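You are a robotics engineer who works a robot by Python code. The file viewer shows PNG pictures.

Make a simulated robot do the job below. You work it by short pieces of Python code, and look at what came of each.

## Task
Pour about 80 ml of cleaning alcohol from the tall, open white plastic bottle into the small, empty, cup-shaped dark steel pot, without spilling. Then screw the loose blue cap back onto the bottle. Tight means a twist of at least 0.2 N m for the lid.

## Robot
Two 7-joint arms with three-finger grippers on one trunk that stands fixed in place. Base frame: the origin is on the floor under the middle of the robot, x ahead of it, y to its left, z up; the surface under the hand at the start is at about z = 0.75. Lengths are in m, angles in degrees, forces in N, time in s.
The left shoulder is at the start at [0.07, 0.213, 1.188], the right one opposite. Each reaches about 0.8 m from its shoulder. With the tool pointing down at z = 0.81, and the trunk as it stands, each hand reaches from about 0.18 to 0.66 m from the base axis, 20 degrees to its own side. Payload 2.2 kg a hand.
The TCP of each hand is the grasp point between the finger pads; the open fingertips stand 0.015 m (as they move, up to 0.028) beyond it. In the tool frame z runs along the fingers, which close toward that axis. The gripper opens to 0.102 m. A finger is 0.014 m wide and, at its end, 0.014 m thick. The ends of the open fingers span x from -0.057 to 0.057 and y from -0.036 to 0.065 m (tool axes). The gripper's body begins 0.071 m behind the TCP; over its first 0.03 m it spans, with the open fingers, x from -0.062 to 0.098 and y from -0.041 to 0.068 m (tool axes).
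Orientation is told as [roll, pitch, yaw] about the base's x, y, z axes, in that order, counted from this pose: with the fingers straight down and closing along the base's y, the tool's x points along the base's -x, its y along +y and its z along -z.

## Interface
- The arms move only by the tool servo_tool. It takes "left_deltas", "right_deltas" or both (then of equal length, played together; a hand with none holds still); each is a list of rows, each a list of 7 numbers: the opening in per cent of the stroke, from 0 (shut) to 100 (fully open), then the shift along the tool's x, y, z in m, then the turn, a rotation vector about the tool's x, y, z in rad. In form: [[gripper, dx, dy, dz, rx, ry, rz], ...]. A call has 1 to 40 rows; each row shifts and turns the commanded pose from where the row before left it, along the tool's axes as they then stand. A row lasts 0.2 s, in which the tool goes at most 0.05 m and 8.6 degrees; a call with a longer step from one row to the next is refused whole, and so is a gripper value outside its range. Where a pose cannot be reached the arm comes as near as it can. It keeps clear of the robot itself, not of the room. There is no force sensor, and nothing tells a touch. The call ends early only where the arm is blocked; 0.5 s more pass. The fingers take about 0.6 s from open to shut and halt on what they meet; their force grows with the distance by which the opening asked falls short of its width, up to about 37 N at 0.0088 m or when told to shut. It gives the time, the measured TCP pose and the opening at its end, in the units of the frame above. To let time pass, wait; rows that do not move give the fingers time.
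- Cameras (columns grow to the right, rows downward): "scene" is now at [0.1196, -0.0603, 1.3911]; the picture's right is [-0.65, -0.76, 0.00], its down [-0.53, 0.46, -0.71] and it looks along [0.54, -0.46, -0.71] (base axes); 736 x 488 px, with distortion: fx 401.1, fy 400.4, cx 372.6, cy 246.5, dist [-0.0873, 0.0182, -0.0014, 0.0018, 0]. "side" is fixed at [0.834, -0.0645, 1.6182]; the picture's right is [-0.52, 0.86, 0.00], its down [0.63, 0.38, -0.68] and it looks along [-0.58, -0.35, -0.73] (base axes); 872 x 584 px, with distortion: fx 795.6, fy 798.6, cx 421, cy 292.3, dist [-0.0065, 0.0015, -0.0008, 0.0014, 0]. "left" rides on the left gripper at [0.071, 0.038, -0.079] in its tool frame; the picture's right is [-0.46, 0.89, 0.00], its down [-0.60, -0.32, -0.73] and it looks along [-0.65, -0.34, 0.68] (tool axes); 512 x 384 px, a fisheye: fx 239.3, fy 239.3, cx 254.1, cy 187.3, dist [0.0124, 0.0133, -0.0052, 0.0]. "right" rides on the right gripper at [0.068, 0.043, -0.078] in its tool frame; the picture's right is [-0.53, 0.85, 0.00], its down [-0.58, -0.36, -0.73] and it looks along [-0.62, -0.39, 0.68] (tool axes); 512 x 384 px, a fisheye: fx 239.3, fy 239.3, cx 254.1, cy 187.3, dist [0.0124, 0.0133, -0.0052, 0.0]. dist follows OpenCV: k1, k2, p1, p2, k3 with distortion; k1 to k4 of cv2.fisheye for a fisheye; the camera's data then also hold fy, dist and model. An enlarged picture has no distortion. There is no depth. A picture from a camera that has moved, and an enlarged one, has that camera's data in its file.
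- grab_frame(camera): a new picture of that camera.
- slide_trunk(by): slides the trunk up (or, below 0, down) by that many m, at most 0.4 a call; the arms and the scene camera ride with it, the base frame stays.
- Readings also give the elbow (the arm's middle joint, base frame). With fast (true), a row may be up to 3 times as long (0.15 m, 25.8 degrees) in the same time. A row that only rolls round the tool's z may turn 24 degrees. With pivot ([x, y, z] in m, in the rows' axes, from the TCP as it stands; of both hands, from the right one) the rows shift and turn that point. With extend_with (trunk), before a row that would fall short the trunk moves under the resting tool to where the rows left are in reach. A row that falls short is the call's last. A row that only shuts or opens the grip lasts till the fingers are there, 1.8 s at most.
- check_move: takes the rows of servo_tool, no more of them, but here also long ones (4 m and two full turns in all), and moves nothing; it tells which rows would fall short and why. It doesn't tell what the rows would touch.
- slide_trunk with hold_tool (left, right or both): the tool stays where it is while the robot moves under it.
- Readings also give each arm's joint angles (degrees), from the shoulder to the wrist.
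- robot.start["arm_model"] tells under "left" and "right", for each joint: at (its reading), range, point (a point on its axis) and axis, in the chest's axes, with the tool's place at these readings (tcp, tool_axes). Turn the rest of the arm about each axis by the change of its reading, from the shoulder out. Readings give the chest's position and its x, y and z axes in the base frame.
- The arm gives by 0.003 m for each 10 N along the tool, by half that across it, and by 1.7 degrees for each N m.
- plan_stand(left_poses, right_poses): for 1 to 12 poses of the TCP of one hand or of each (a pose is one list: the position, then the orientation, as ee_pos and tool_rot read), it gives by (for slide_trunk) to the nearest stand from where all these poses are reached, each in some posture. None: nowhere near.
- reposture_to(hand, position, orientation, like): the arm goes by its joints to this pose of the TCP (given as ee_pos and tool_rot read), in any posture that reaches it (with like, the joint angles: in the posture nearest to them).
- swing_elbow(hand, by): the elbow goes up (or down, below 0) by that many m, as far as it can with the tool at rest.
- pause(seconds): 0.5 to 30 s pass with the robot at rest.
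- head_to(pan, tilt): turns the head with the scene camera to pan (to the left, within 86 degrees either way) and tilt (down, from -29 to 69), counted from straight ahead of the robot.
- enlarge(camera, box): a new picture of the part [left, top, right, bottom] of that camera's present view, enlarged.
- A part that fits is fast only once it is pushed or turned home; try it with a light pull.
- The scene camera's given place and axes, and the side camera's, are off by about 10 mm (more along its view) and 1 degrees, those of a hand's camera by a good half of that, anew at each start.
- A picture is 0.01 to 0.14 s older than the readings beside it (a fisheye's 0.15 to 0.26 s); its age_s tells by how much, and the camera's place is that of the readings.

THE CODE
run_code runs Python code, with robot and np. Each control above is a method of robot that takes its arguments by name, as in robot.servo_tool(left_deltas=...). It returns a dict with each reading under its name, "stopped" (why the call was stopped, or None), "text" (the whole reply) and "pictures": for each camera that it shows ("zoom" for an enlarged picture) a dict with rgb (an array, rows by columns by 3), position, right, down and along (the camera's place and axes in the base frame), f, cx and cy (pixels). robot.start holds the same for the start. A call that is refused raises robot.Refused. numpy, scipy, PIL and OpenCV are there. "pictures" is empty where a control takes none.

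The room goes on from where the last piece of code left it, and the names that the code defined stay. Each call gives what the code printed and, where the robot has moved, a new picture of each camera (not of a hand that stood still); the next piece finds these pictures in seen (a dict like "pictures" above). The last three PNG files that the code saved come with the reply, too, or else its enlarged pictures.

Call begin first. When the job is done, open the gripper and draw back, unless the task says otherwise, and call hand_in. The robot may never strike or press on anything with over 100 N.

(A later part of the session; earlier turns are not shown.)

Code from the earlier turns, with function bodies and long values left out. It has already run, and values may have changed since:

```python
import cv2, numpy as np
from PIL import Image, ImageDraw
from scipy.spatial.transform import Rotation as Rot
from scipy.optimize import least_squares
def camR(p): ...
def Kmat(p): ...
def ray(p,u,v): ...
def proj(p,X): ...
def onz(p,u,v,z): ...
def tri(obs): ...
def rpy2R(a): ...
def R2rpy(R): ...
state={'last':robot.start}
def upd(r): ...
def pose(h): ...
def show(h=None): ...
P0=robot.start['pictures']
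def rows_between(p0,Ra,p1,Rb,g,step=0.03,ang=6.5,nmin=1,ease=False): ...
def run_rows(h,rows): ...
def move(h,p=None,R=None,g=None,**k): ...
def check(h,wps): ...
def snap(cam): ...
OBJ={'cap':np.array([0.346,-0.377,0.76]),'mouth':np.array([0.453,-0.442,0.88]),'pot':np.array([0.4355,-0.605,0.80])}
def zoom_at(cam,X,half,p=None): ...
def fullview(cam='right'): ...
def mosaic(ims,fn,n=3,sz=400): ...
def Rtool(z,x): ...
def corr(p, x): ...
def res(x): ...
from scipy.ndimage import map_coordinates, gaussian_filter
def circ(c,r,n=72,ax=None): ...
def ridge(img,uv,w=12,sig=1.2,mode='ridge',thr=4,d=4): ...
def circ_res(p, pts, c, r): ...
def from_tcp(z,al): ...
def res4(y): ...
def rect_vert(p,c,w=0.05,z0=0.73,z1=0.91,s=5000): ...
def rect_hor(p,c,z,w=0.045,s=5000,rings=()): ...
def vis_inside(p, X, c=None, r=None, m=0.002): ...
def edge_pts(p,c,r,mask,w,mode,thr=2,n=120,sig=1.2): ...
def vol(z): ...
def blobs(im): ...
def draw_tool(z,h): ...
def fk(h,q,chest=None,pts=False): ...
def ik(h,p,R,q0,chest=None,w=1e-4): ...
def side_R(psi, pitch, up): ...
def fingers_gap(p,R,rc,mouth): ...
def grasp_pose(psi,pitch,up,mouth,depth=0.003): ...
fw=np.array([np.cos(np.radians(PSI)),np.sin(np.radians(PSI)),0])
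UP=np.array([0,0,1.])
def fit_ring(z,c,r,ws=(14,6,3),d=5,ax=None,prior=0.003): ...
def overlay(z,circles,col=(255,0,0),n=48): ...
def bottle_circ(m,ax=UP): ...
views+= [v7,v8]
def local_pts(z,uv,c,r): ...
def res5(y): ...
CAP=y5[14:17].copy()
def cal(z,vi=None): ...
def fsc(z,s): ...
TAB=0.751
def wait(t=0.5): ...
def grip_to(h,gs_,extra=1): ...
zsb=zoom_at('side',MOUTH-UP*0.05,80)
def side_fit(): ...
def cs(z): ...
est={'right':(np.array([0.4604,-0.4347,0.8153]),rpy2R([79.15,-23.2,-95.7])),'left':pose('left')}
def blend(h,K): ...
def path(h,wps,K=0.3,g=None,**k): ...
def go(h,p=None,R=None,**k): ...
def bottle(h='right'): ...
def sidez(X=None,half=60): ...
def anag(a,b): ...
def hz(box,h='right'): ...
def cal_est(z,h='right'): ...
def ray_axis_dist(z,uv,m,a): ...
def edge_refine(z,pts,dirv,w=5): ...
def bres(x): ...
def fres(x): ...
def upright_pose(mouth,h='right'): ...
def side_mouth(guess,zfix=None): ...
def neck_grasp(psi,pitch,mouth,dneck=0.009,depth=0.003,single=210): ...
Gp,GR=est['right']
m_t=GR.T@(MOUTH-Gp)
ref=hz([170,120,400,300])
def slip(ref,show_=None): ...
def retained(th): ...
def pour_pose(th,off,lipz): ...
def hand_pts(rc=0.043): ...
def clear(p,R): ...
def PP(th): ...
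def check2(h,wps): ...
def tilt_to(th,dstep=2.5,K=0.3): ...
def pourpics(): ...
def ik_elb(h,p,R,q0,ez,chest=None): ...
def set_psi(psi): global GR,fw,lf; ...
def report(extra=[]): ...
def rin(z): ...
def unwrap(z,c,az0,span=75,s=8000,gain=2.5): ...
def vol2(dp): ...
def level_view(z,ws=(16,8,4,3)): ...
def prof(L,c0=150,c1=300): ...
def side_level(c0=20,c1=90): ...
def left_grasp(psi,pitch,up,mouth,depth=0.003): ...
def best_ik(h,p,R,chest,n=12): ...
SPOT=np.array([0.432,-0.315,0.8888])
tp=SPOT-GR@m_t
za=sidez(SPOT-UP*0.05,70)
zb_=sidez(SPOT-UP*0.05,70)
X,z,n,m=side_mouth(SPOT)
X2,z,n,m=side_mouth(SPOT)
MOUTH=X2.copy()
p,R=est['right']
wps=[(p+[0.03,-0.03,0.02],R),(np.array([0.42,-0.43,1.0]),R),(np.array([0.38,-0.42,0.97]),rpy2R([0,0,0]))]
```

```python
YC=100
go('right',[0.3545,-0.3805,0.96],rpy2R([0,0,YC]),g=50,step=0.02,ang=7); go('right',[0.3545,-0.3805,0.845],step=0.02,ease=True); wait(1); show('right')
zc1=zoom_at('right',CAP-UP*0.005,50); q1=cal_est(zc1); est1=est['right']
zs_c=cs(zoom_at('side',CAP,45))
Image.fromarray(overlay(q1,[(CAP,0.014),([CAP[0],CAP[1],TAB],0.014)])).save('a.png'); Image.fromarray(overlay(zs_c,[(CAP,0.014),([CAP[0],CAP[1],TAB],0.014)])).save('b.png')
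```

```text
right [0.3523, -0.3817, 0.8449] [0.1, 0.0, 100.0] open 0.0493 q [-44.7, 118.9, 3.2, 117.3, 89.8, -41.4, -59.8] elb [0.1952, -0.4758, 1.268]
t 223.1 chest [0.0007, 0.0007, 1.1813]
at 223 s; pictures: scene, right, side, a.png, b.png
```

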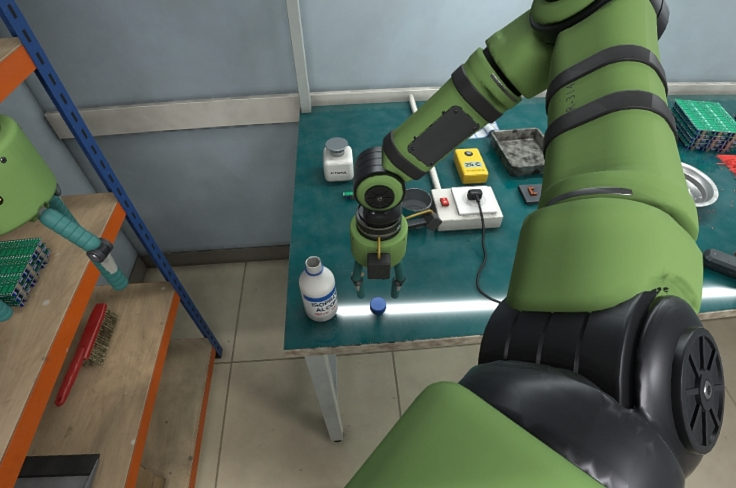

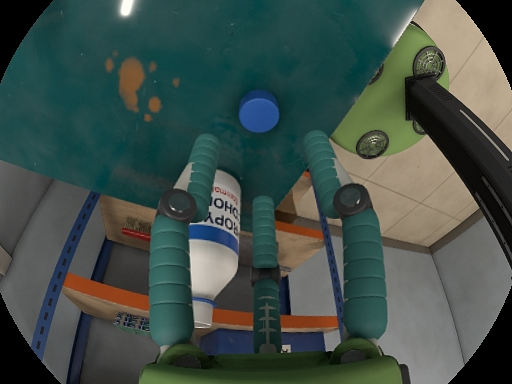

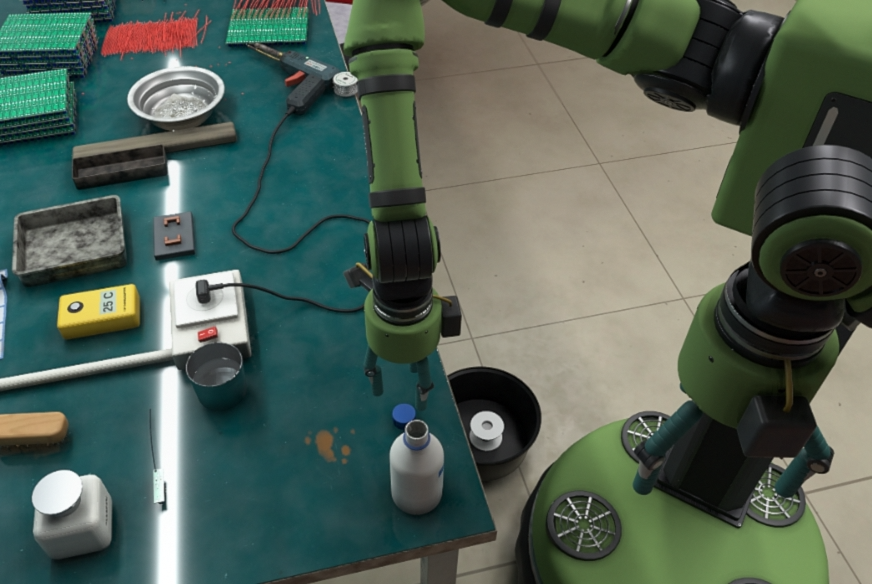

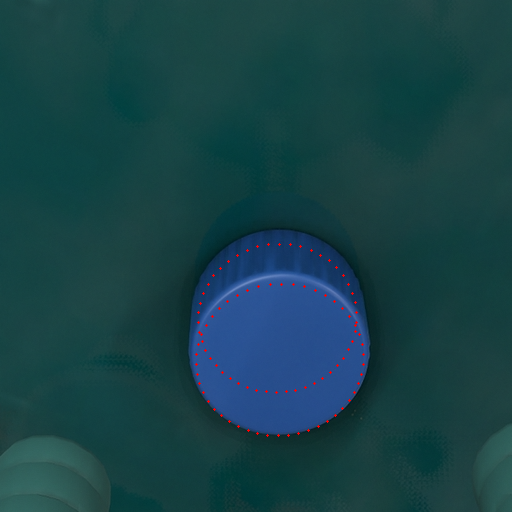

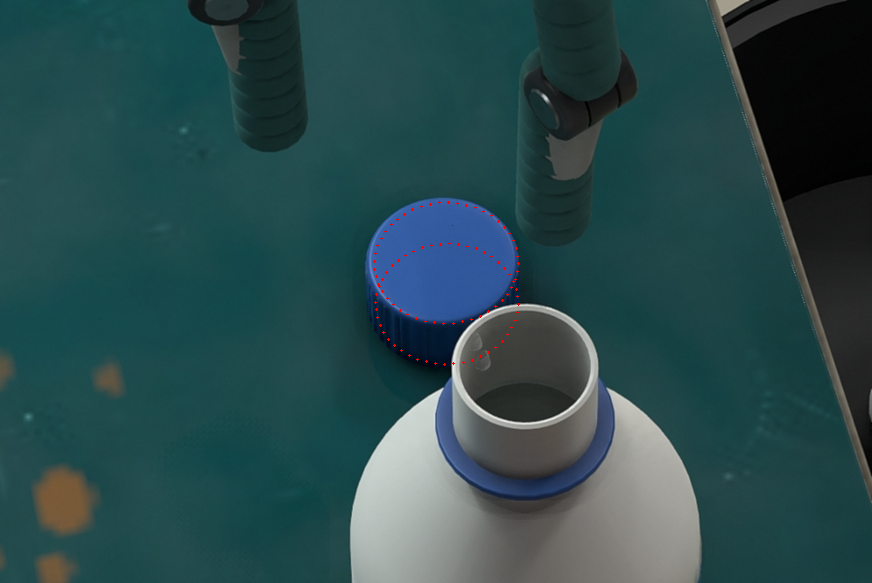

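```python
def blue_contour(z,seed_uv):
    a=gaussian_filter(z['rgb'].astype(float),(0.8,0.8,0)); m=((a[...,2]-a[...,1])/(a[...,2]+a[...,1]+10)>0.11).astype(np.uint8)
    n,l=cv2.connectedComponents(m); k=l[int(seed_uv[1]),int(seed_uv[0])]
    c=max(cv2.findContours((l==k).astype(np.uint8),cv2.RETR_EXTERNAL,cv2.CHAIN_APPROX_NONE)[0],key=len)[:,0].astype(float); return c
def cap_pts(top,r,h,ax=UP,fil=0.0013):
    ax=np.array(ax,float); top=np.array(top,float)
    return np.vstack([circ(top,r-fil,90,ax),circ(top-ax*fil*0.3,r-fil*0.3,90,ax),circ(top-ax*fil,r,90,ax),circ(top-ax*h,r,90,ax)])
DIRS=np.c_[np.cos(np.radians(np.arange(0,360,10))),np.sin(np.radians(np.arange(0,360,10)))]
def sup_res(z,cont,P,dirs=DIRS): return ((proj(z,P)@dirs.T).max(0)-((cont@dirs.T).max(0)+0.5))
go('right',[0.3542,-0.3808,0.805],step=0.01,ease=True); wait(1); show('right'); print(est['right'][0])
zc2=zoom_at('right',CAP-UP*0.005,50); q2=cal_est(zc2)
obs=[(q,blue_contour(q,proj(q,CAP)[0])) for q in (q1,q2,cs(zsb))]
obs+=[(q,blue_contour(q,proj(q,CAP)[0])) for q in [cal(views[i]['z']['cap'],i) for i in (0,1,2,3,4,5,7)]]
def cres(x):
    o=[]
    for i,(q,c) in enumerate(obs):
        if i==2: continue
        o.append(0.3*sup_res(q,c,cap_pts(x[:3]+x[5+3*i:8+3*i],x[3],x[4])))
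    return np.r_[np.concatenate(o),x[5:]/0.001]
sc=least_squares(cres,np.r_[CAP,0.015,0.016,np.zeros(3*len(obs))],x_scale=.001,loss='soft_l1'); print(sc.x[:5],sc.x[5:].reshape(-1,3),np.abs(sc.fun).mean())
cx_=sc.x
Image.fromarray(overlay(q2,[(cx_[:3],cx_[3]),(cx_[:3]-UP*cx_[4],cx_[3])])).save('a.png')
zs_c=cs(zoom_at('side',CAP,45)); p,R=est['right']
Image.fromarray(overlay(zs_c,[(p+R@[0.0328*np.cos(np.radians(a)),0.0328*np.sin(np.radians(a)),0.027],0.007) for a in (90,210,330)],n=16)).save('b.png')
```

```text
right [0.3561, -0.38, 0.8046] [0.1, 0.0, 100.0] open 0.0493 q [-56.5, 120.8, 7.9, 113.2, 85.9, -35.9, -56.3] elb [0.2172, -0.4704, 1.2465]
t 225.9 chest [0.0007, 0.0007, 1.1813]
[ 0.3547 -0.3805  0.8049]
[ 0.3543 -0.3803  0.7658  0.0152  0.0157] [[-0.0005 -0.0005  0.0003]
 [-0.0004 -0.0004 -0.0002]
 [-0.     -0.     -0.    ]
 [ 0.0011 -0.0002  0.0002]
 [-0.0008  0.0006  0.0006]
 [-0.0024 -0.0023 -0.0002]
 [ 0.0007  0.0011  0.0003]
 [ 0.0006 -0.0001 -0.0003]
 [-0.0005  0.0006  0.0002]
 [ 0.0036  0.0003 -0.0014]] 0.15758697289005189
at 226 s; pictures: scene, right, side, a.png, b.png
```

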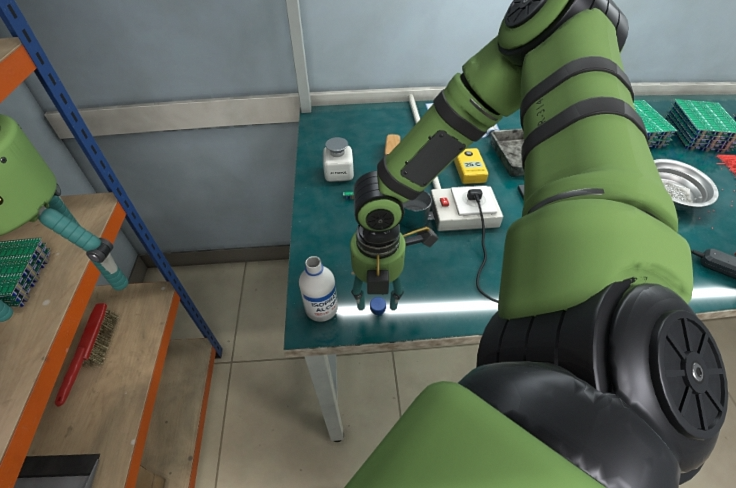

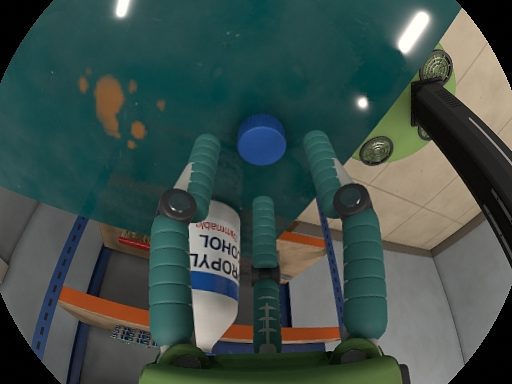

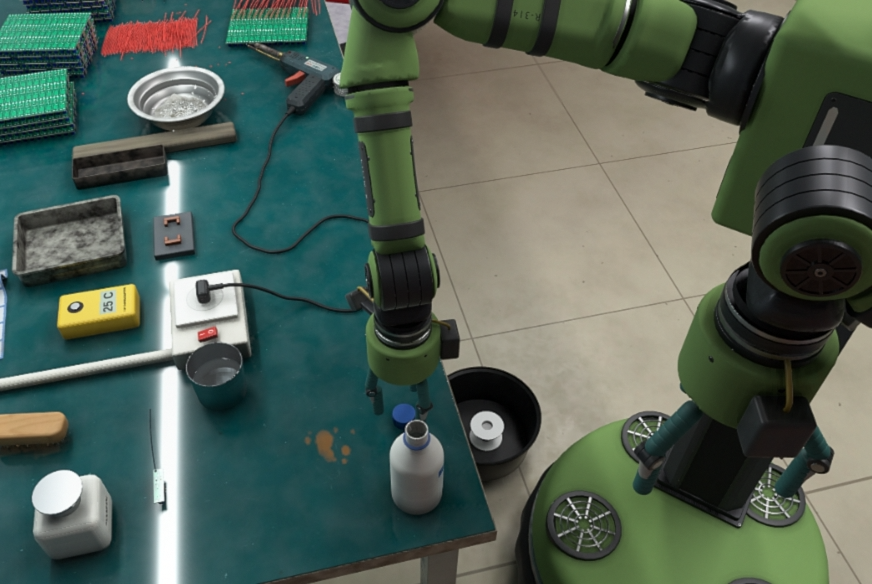

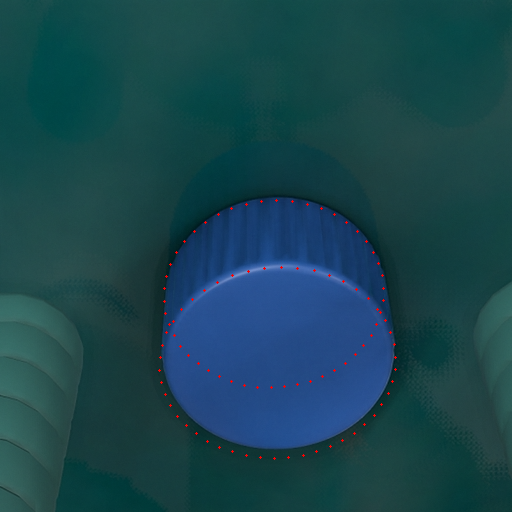

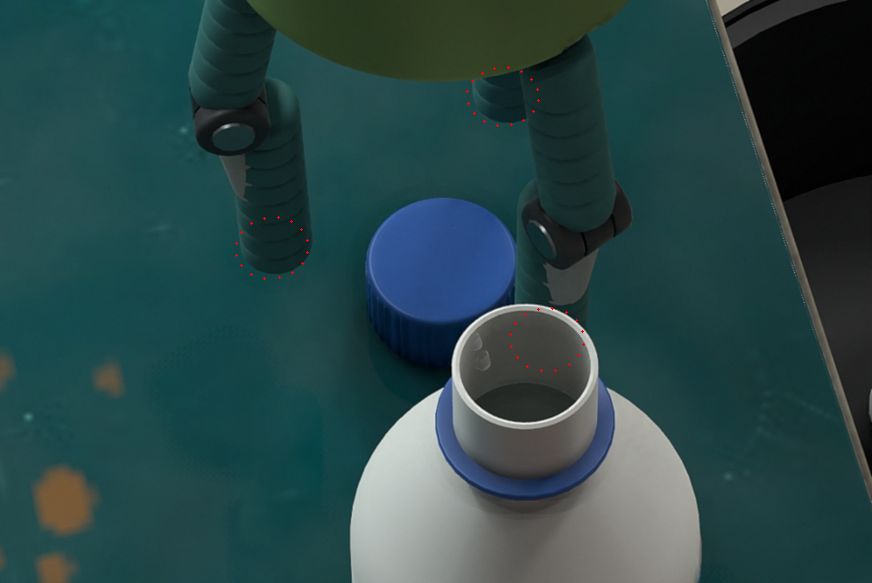

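```python
CAP=np.array([0.3541,-0.3806,0.7657]); RC=0.015; HC=0.0157
go('right',[CAP[0],CAP[1],0.7807],rpy2R([0,0,YC]),step=0.005,ease=True,K=0.2); wait(); show('right')
CB=[205,110,325,230]; c0=hz(CB)
grip_to('right',[42,36,32]); 
for gl in ([28],[24.5],[21]): grip_to('right',gl); print(gl,state['last']['right_opening'])
wait(); c1=hz(CB)
p,R=est['right']; go('right',p+UP*0.02,step=0.004,K=0.2); wait(); c2=hz(CB); show('right')
mosaic([c0['rgb'],c1['rgb'],c2['rgb']],'a.png',sz=512)
```

```text
right [0.3541, -0.3813, 0.7805] [0.1, 0.0, 100.0] open 0.0493 q [-63.4, 122.4, 10.3, 110.4, 83.5, -32.5, -53.9] elb [0.2295, -0.4632, 1.2335]
t 228.3 chest [0.0007, 0.0007, 1.1813]
[28] 0.0269
[24.5] 0.0267
[21] 0.026
right [0.3535, -0.3807, 0.8003] [0.1, 0.0, 99.9] open 0.026 q [-57.9, 121.0, 8.4, 112.8, 85.2, -35.3, -55.7] elb [0.2216, -0.4705, 1.2405]
t 234.5 chest [0.0007, 0.0007, 1.1813]
at 235 s; pictures: scene, right, side, a.png
```

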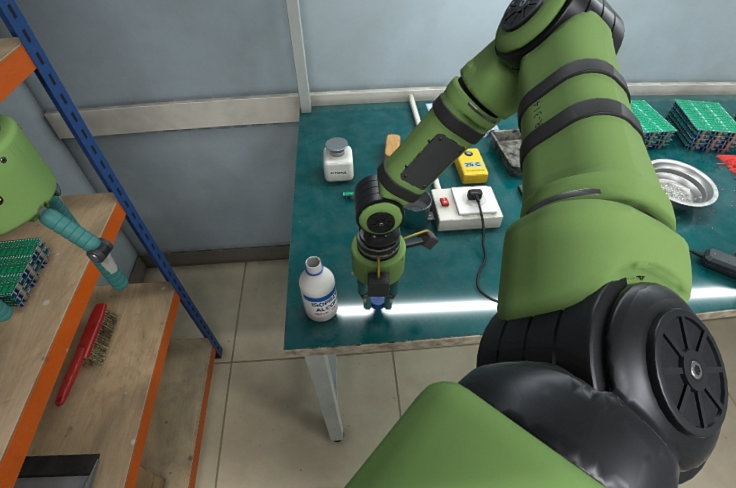

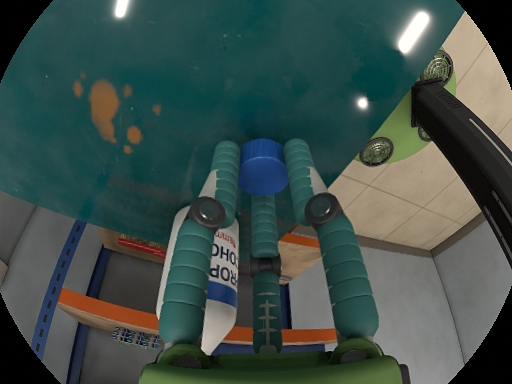

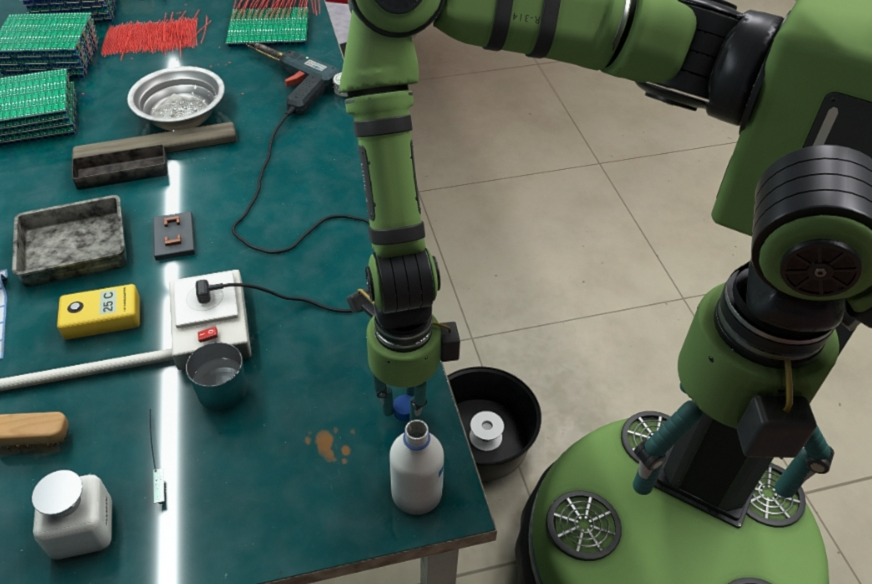

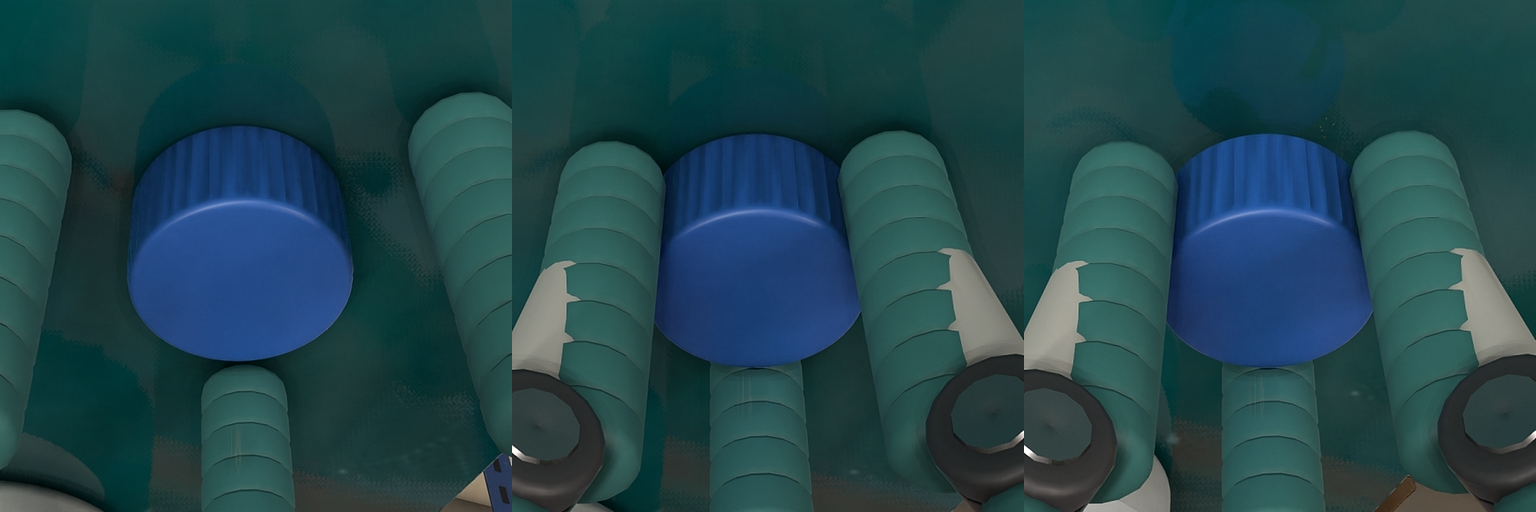

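```python
go('right',[0.354,-0.385,0.93],step=0.02,ease=True); go('right',[0.39,-0.43,0.94],step=0.02,ease=True); show('right')
for uv in ((291,222),(340,135),(380,70),(424,5)): print('mid shelf edge',onz(P0['left'],*uv,0.72))
for uv in ((187,225),(100,360),(20,480)): print('mid shelf edge (scene)',onz(P0['scene'],*uv,0.72))
print('top',tri([(P0['scene'],127,75),(P0['left'],302,335)]))
LPSI=-62; LP,LR,ls,lg=left_grasp(LPSI,8,66,MOUTH); lfw=np.array([np.cos(np.radians(LPSI)),np.sin(np.radians(LPSI)),0]); print(LP,R2rpy(LR),ls)
est['left']=pose('left')
wps=[(np.array([0.42,-0.12,1.10]),est['left'][1]),(np.array([0.40,-0.21,1.10]),LR)]
check2('left',wps)
q=state['last']['left_joint angles']; p0,Ra=est['left']
for p,R in wps:
    for s_ in np.linspace(0,1,9)[1:]:
        Ri=Ra@Rot.from_rotvec(Rot.from_matrix(Ra.T@R).as_rotvec()*s_).as_matrix(); q,e=ik('left',p0+(p-p0)*s_,Ri,q)
        print(q.round(0),round(e,4),fk('left',q,pts=True)[2][[3,5]].ravel())
    p0,Ra=p,R
```

```text
right [0.3889, -0.4304, 0.941] [0.1, 0.0, 99.9] open 0.026 q [-24.4, 116.6, -0.4, 108.4, 107.3, -58.3, -80.7] elb [0.1519, -0.4839, 1.2937]
t 238.7 chest [0.0007, 0.0008, 1.1816]
mid shelf edge [ 1.0531 -0.2177  0.72  ]
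mid shelf edge [0.7659 0.0262 0.72  ]
mid shelf edge [0.6341 0.1602 0.72  ]
mid shelf edge [0.5201 0.2982 0.72  ]
mid shelf edge (scene) [ 0.9996 -0.1933  0.72  ]
mid shelf edge (scene) [0.7379 0.0971 0.72  ]
mid shelf edge (scene) [0.5978 0.2662 0.72  ]
top (array([ 0.9704, -0.1917,  1.1158]), [0.0002, 0.0002])
[ 0.4239 -0.3154  0.8143] [  81.2541   23.752  -155.5457] [ 0.0745 -0.0095  0.0468]
every row is in reach
[  94.   -1.  -67.   76.   89. -114.   78.] 0.0 [ 0.3701  0.1834  1.2163  0.4518 -0.06    1.3277]
[  94.   -2.  -67.   76.   89. -113.   79.] 0.0 [ 0.3694  0.1768  1.2158  0.4473 -0.0686  1.3256]
[  94.   -3.  -67.   76.   89. -113.   80.] 0.0 [ 0.3685  0.1702  1.2153  0.4427 -0.0771  1.3236]
[  94.   -5.  -67.   75.   89. -113.   81.] 0.0 [ 0.3675  0.1634  1.2149  0.4382 -0.0856  1.3216]
[  94.   -6.  -68.   75.   88. -112.   81.] 0.0 [ 0.3663  0.1565  1.2146  0.4336 -0.0941  1.3196]
[  94.   -7.  -68.   74.   88. -112.   82.] 0.0 [ 0.3649  0.1495  1.2143  0.4291 -0.1027  1.3175]
[  94.   -9.  -68.   74.   88. -111.   83.] 0.0 [ 0.3632  0.1424  1.214   0.4245 -0.1112  1.3155]
[  94.  -10.  -68.   73.   88. -111.   83.] 0.0 [ 0.3614  0.1352  1.2138  0.42   -0.1197  1.3135]
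[  98.  -12.  -74.   79.   81. -110.   73.] 0.0 [ 0.3551  0.122   1.2306  0.3667 -0.1472  1.3068]
[ 102.  -14.  -80.   88.   74. -107.   63.] 0.0 [ 0.3502  0.1161  1.245   0.314  -0.1582  1.2874]
[ 105.  -13.  -86.   98.   65. -103.   55.] 0.0 [ 0.3466  0.1161  1.2592  0.2694 -0.153   1.2584]
[109. -12. -93. 108.  54. -97.  48.] 0.0 [ 0.3437  0.1209  1.274   0.239  -0.1338  1.224 ]
[ 113.  -11. -101.  116.   41.  -90.   41.] 0.0 [ 0.341   0.1299  1.2894  0.2269 -0.1053  1.1891]
[ 116.   -8. -109.  122.   25.  -80.   35.] 0.0 [ 0.3385  0.1428  1.3039  0.2347 -0.0731  1.1591]
[ 119.   -6. -118.  124.    6.  -69.   30.] 0.0 [ 0.337   0.1592  1.3151  0.2607 -0.0438  1.1382]
[ 121.   -2. -125.  121.  -15.  -54.   27.] 0.0 [ 0.3375  0.178   1.3206  0.3007 -0.0233  1.1296]
at 239 s; pictures: scene, right, side
```

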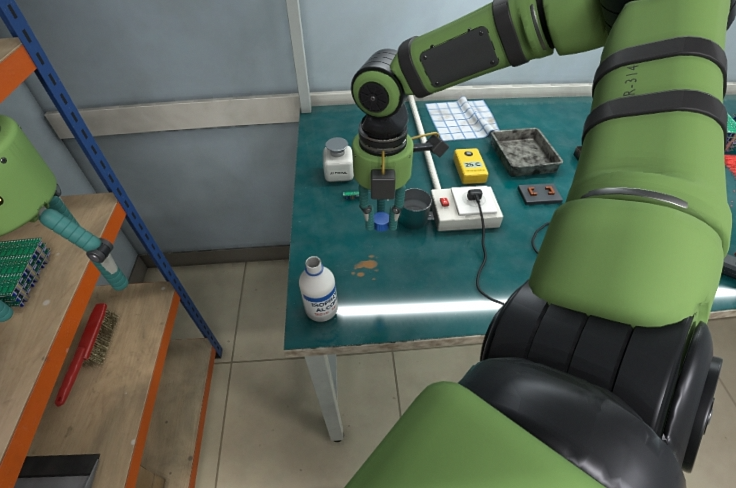

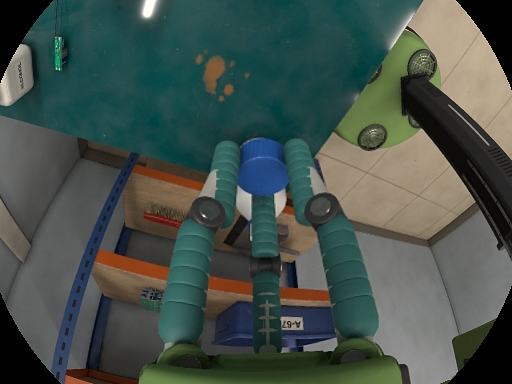

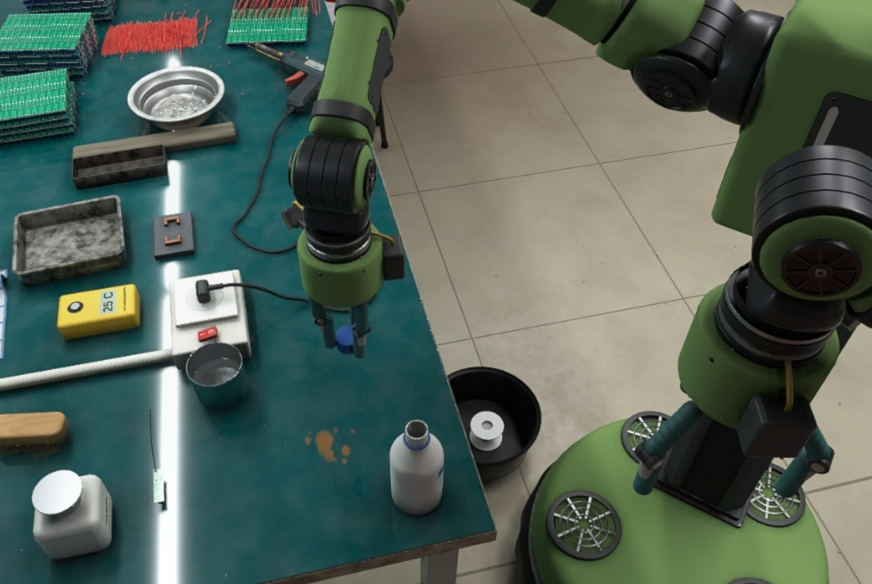

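```python
go('left',np.array([0.43,-0.10,1.10]),step=0.02); go('left',np.array([0.39,-0.20,1.10]),LR,step=0.02,ang=5); wait(); show()
```

```text
left [0.39, -0.2, 1.0999] [81.0, 23.5, -155.6] open 0.1 q [126.0, -5.1, -129.2, 124.8, -16.0, -58.1, 34.2] elb [0.322, 0.1661, 1.345]
right [0.3873, -0.4308, 0.9407] [0.1, 0.0, 99.9] open 0.026 q [-24.7, 117.2, -0.8, 108.2, 107.9, -57.5, -81.1] elb [0.1531, -0.4829, 1.2985]
t 248.1 chest [0.0007, -0.0, 1.1832]
at 248 s; pictures: scene, left, side
```

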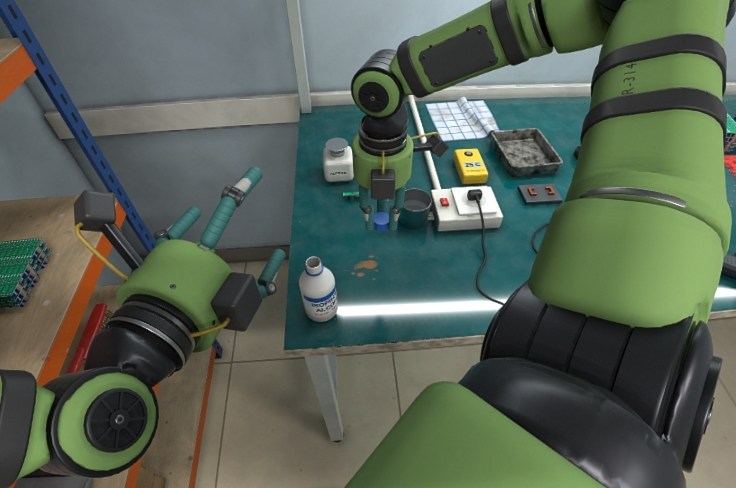

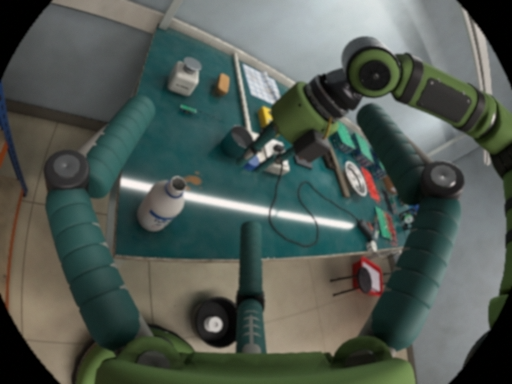

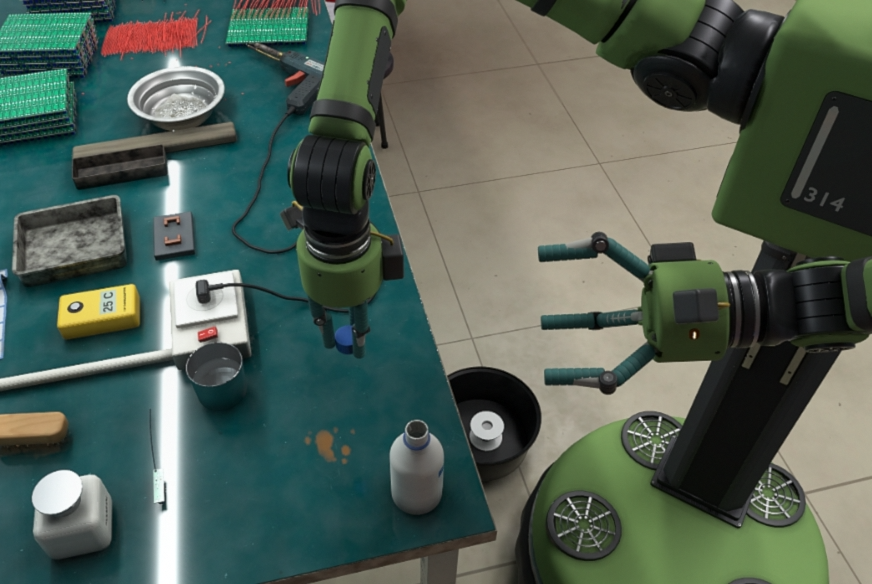

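```python
r=upd(robot.slide_trunk(by=-0.16,hold_tool='right')); wait(); show()
est['left']=pose('left'); est['right']=pose('right')
check2('left',[(LP-lfw*0.09+UP*0.03,LR),(LP+UP*0.02,LR),(LP,LR)])
check2('right',[(MOUTH+UP*0.05,rpy2R([0,0,100])),(MOUTH+UP*0.018,rpy2R([0,0,160])),(MOUTH+UP*0.018,rpy2R([0,0,0])),(MOUTH+UP*0.016,rpy2R([0,0,-130]))])
```

```text
left [0.3892, -0.1988, 0.9394] [81.0, 23.5, -155.6] open 0.1 q [126.4, -5.3, -129.3, 124.7, -16.0, -58.0, 34.7] elb [0.3211, 0.1639, 1.1855]
right [0.3896, -0.4306, 0.9408] [0.1, 0.1, 99.9] open 0.026 q [-5.0, 124.3, 1.7, 102.6, 122.8, -79.4, -88.4] elb [0.1125, -0.46, 1.1892]
t 251.6 chest [0.0004, 0.0004, 1.0223]
every row is in reach
every row is in reach
at 252 s; pictures: scene, left, side
```

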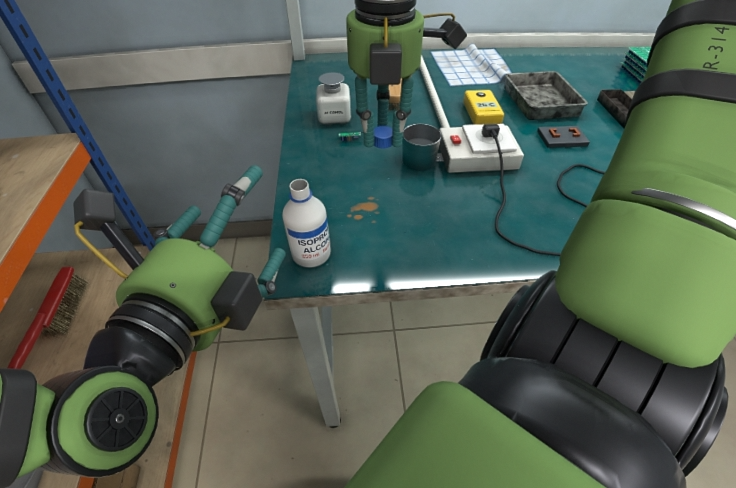

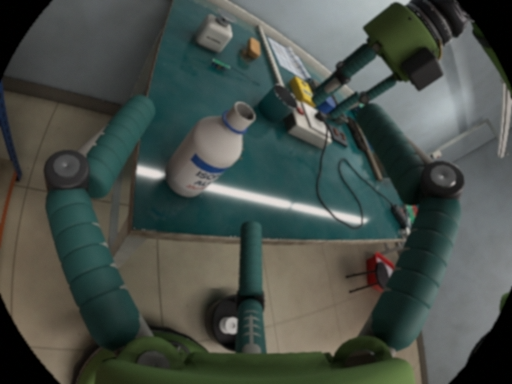

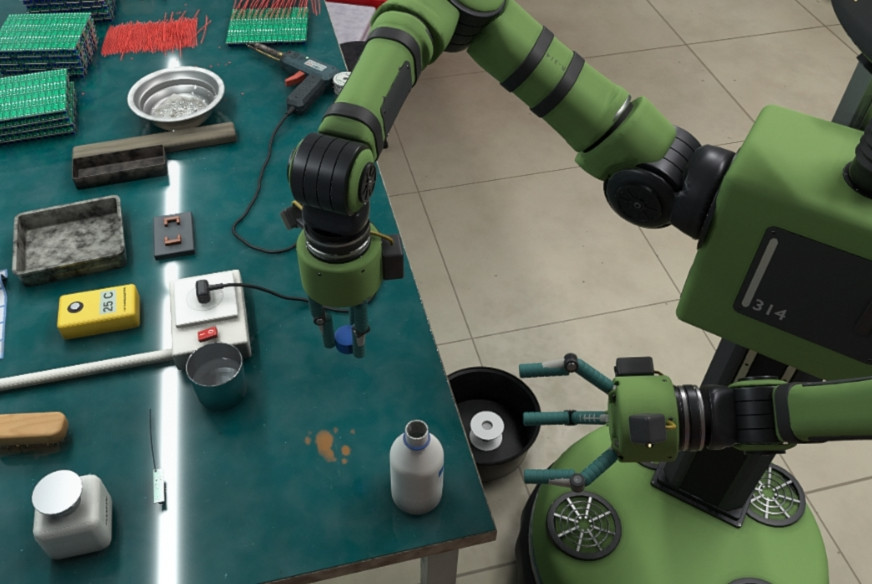

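```python
go('left',LP-lfw*0.10+UP*0.04,LR,step=0.015,ease=True,K=0.5); go('left',LP-lfw*0.065+UP*0.015,LR,step=0.01,ease=True,K=0.4); wait(1); show('left'); print(est['left'][0])
def tipz(op): # fingertip z for an opening reading
    rk=op/2+0.0081+0.006; return 0.028-(0.056-np.sqrt(0.056**2-(rk-0.028)**2))
def finger_circles(h):
    p,R=est[h]; op=state['last'][h+'_opening']; rc=op/2+0.0081; o=[]
    for a in (90,210,330):
        e=np.array([np.cos(np.radians(a)),np.sin(np.radians(a)),0])
        for zt in (tipz(op)-0.001,tipz(op)-0.03): o.append((p+R@(e*rc+[0,0,zt]),0.007,R[:,2]))
    return o
z=sidez(est['left'][0]*0.5+MOUTH*0.5-UP*0.03,95); Image.fromarray(overlay(z,finger_circles('left')+bottle_circ(MOUTH),n=20)).save('a.png')
zr_=cal_est(zoom_at('right',est['left'][0]*0.5+MOUTH*0.5,70)); Image.fromarray(overlay(zr_,finger_circles('left')+bottle_circ(MOUTH),n=20)).resize((900,900)).save('b.png')
lp=snap('left'); Image.fromarray(overlay(lp,finger_circles('left')+bottle_circ(MOUTH),n=14)).resize((1024,768)).save('c.png')
```

```text
left [0.3942, -0.2574, 0.8307] [81.1, 23.6, -155.6] open 0.1 q [92.0, -7.8, -124.1, 105.5, -23.0, -55.1, 11.7] elb [0.3669, 0.1491, 1.0156]
t 257.2 chest [0.0015, -0.0003, 1.0231]
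[ 0.3937 -0.2578  0.8298]
at 257 s; pictures: scene, left, side, a.png, b.png, c.png
```

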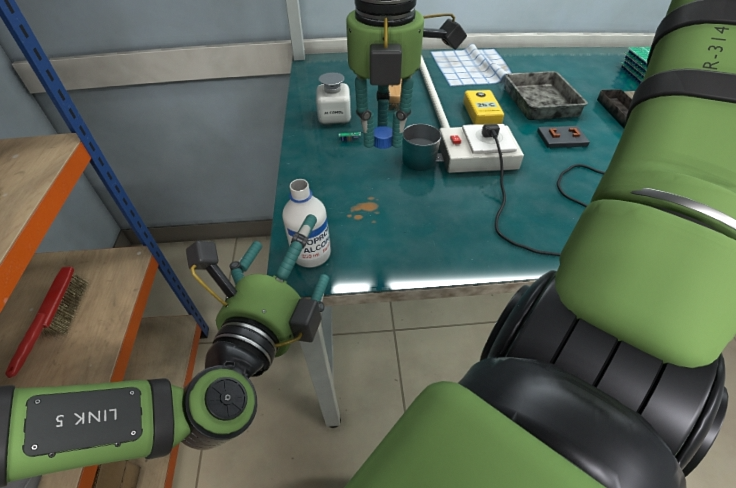

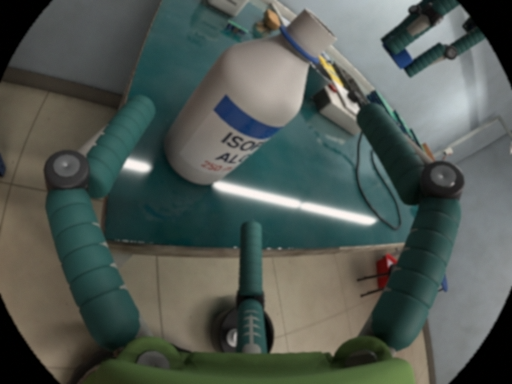

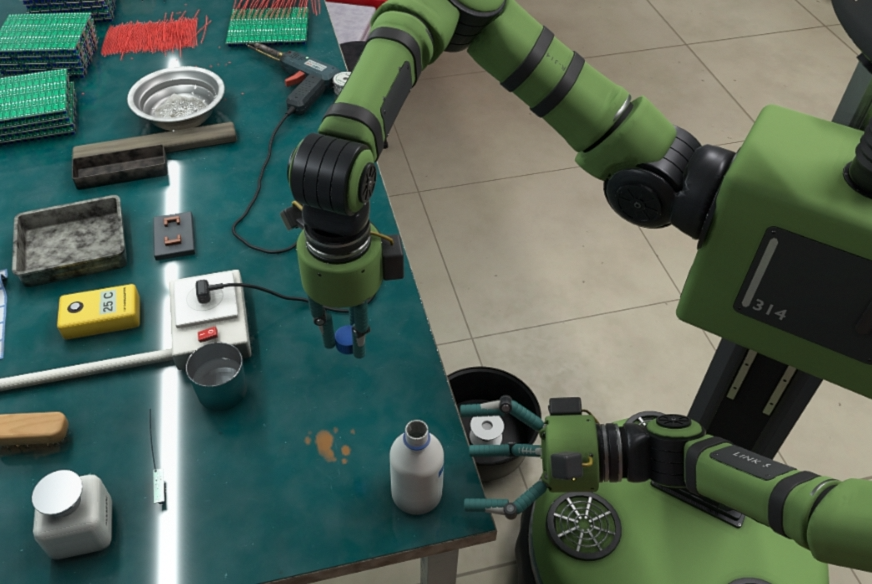

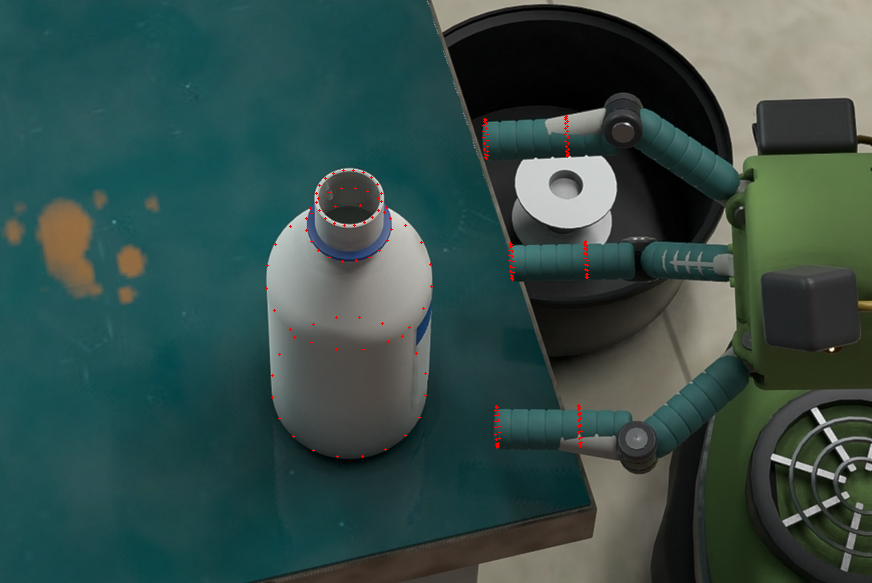

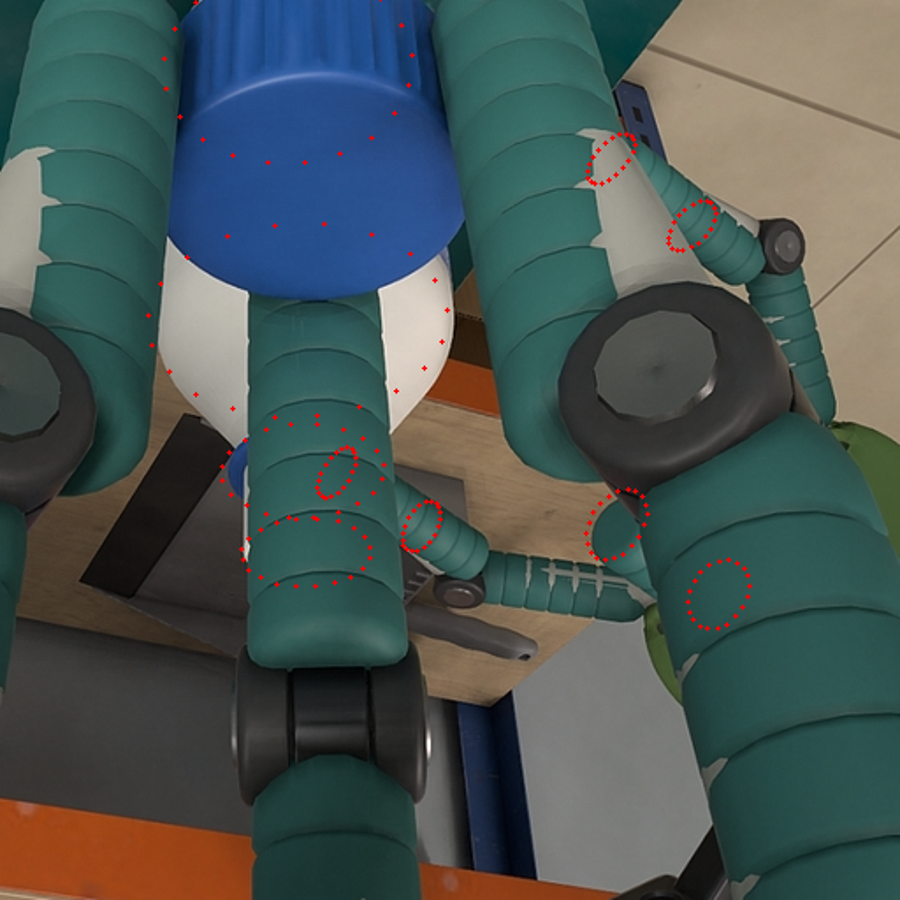

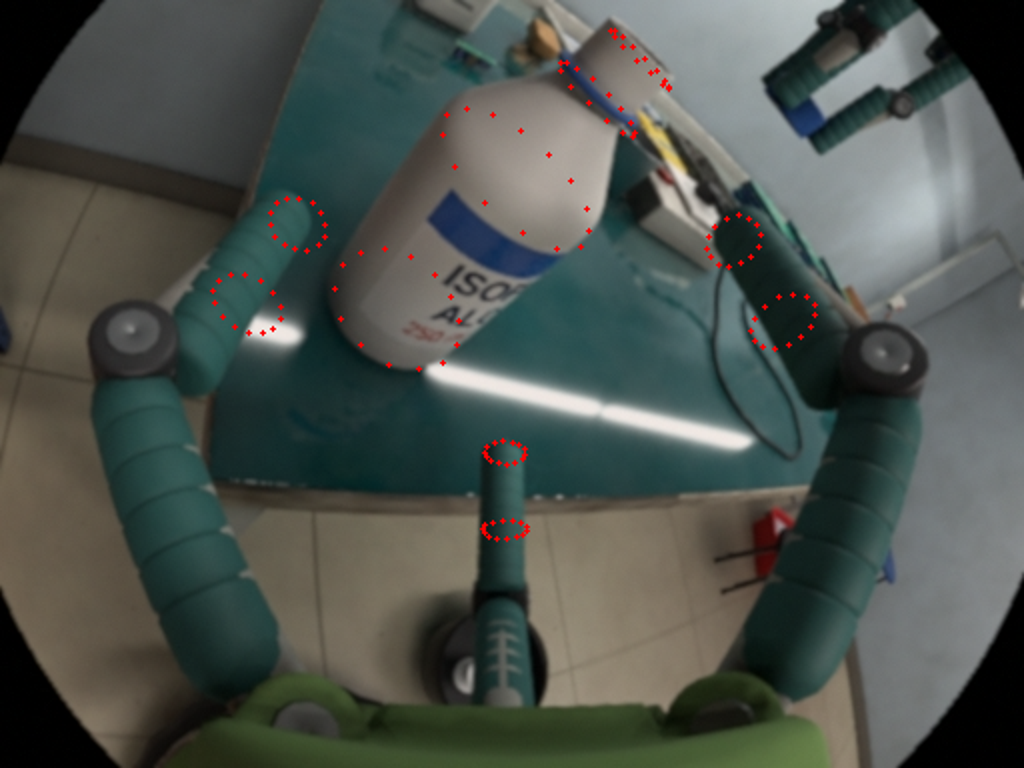

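```python
go('left',LP+UP*0.006,LR,step=0.008,ease=True,K=0.3); go('left',LP,LR,step=0.002,K=0.3); wait(); show('left'); print(est['left'][0]-LP)
za=sidez(MOUTH-UP*0.05,75)
grip_to('left',[94,88,83])
for gl in ([79.5],[76],[72.5],[68],[63]):
    grip_to('left',gl); print(gl,state['last']['left_opening'],state['last']['clock'])
wait(1); show('left'); blend('left',0.0)
zb_=sidez(MOUTH-UP*0.05,75); Image.fromarray(anag(za,zb_)).save('a.png')
X,z,n,m=side_mouth(MOUTH); print(X,X-MOUTH,n,m); Image.fromarray(overlay(z,bottle_circ(X))).save('b.png')
```

```text
left [0.4241, -0.3152, 0.8141] [81.1, 23.6, -155.6] open 0.1 q [82.8, -13.1, -117.8, 86.9, -23.6, -43.2, 6.2] elb [0.3538, 0.1174, 0.9694]
t 262.2 chest [0.0011, 0.0002, 1.021]
[ 0.0001  0.0001 -0.    ]
[79.5] 0.0786 263.9
[76] 0.0757 264.5
[72.5] 0.0735 265.1
[68] 0.0731 265.9
[63] 0.0729 266.5
left [0.4234, -0.3153, 0.8159] [81.2, 24.0, -155.6] open 0.0729 q [82.8, -13.2, -117.8, 87.1, -23.6, -43.4, 6.0] elb [0.3543, 0.1194, 0.9701]
t 267.5 chest [0.0008, 0.0004, 1.021]
[ 0.4323 -0.3146  0.8888] [-0.0013 -0.001   0.    ] 72 0.25372264133408823
at 268 s; pictures: scene, left, side, a.png, b.png
```

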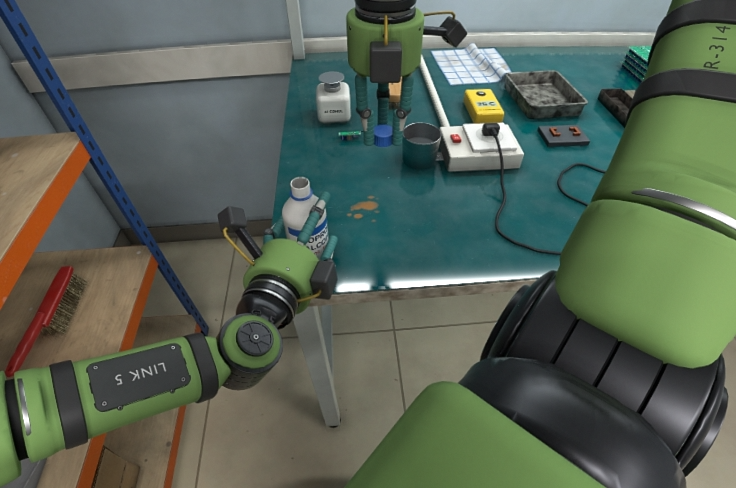

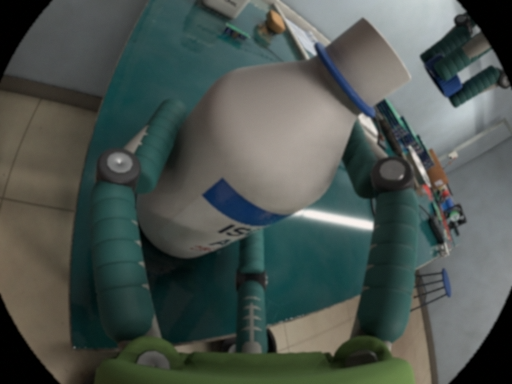

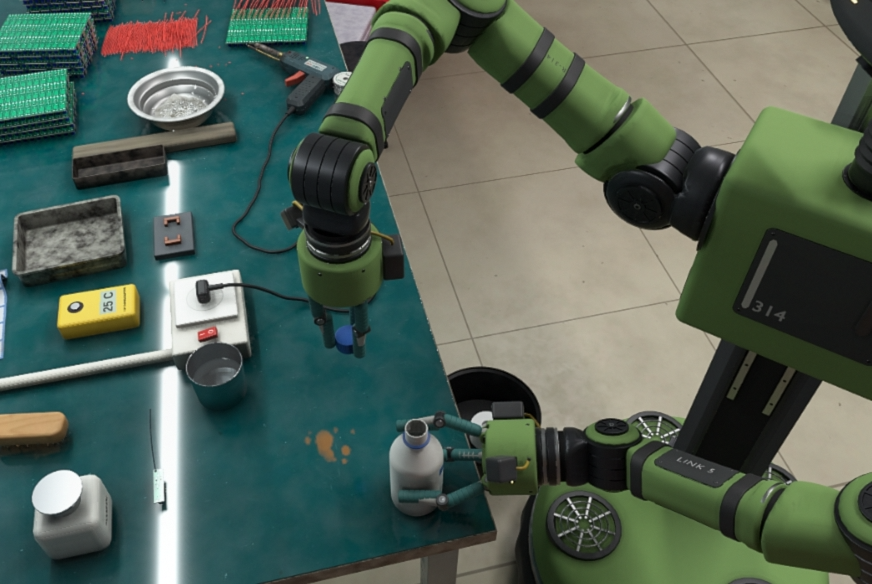

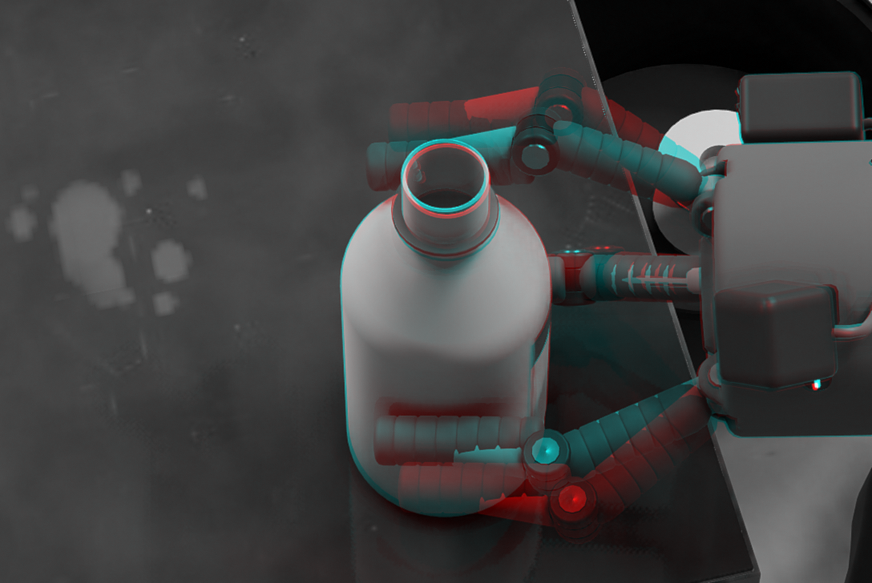

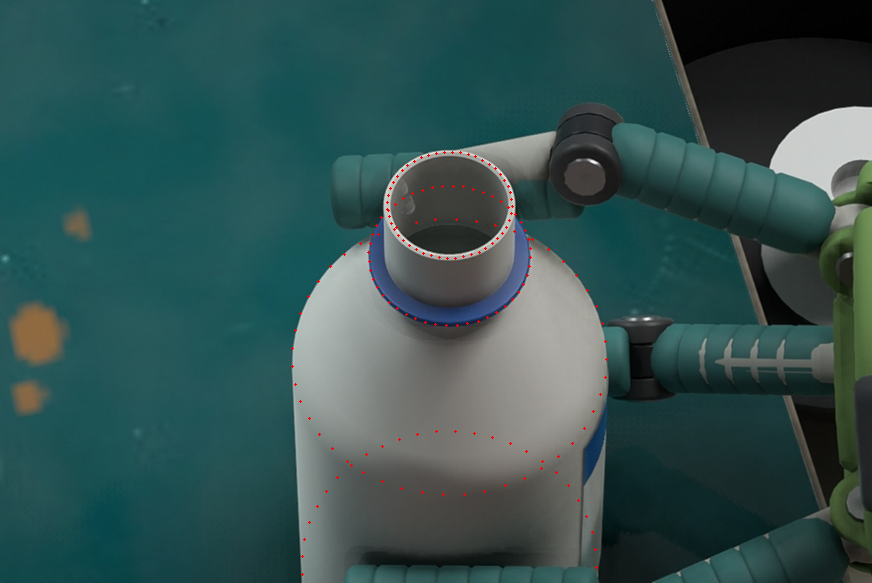

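```python
MOUTH=X.copy(); CB_T=0.0307
Y0=160
go('right',[0.41,-0.37,0.95],rpy2R([0,0,130]),step=0.015,ang=5,K=0.4); go('right',[MOUTH[0],MOUTH[1],0.945],rpy2R([0,0,Y0]),step=0.012,ang=5,ease=True,K=0.4)
go('right',[MOUTH[0],MOUTH[1],MOUTH[2]+CB_T+0.010],rpy2R([0,0,Y0]),step=0.004,K=0.3); wait(1); show(); print(est['right'][0])
def capc(): 
    p,R=est['right']; return [(p+R[:,2]*CB_T,RC,R[:,2]),(p+R[:,2]*(CB_T-HC+0.001),RC,R[:,2])]
LB=[290,0,450,130]
def three(fn=('a.png','b.png','c.png')):
    zs_=cs(zoom_at('side',MOUTH+UP*0.005,45)); zl=hz(LB,'left'); zr_=cal_est(hz([195,80,335,220]))
    cc=[(MOUTH,0.012),(MOUTH-UP*0.017,0.015)]+capc()
    Image.fromarray(overlay(zs_,cc,n=24)).save(fn[0]); Image.fromarray(cv2.resize(overlay(zl,cc,n=24),None,fx=1.7,fy=1.7,interpolation=cv2.INTER_CUBIC)).save(fn[1]); Image.fromarray(cv2.resize(overlay(zr_,cc,n=24),None,fx=1.5,fy=1.5,interpolation=cv2.INTER_CUBIC)).save(fn[2])
    return zs_,zl,zr_
T1=three()
```

```text
left [0.4234, -0.3154, 0.8159] [81.3, 24.0, -155.5] open 0.0729 q [82.5, -13.2, -117.9, 86.8, -23.9, -43.4, 6.1] elb [0.3543, 0.1194, 0.9701]
right [0.4301, -0.314, 0.9293] [-0.1, -0.1, 159.9] open 0.026 q [-26.0, 130.7, 26.8, 106.1, 123.9, -75.8, -129.4] elb [0.1845, -0.4325, 1.1966]
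t 274.2 chest [0.0004, 0.0001, 1.0217]
[ 0.4317 -0.3144  0.9295]
at 274 s; pictures: scene, right, side, a.png, b.png, c.png
```

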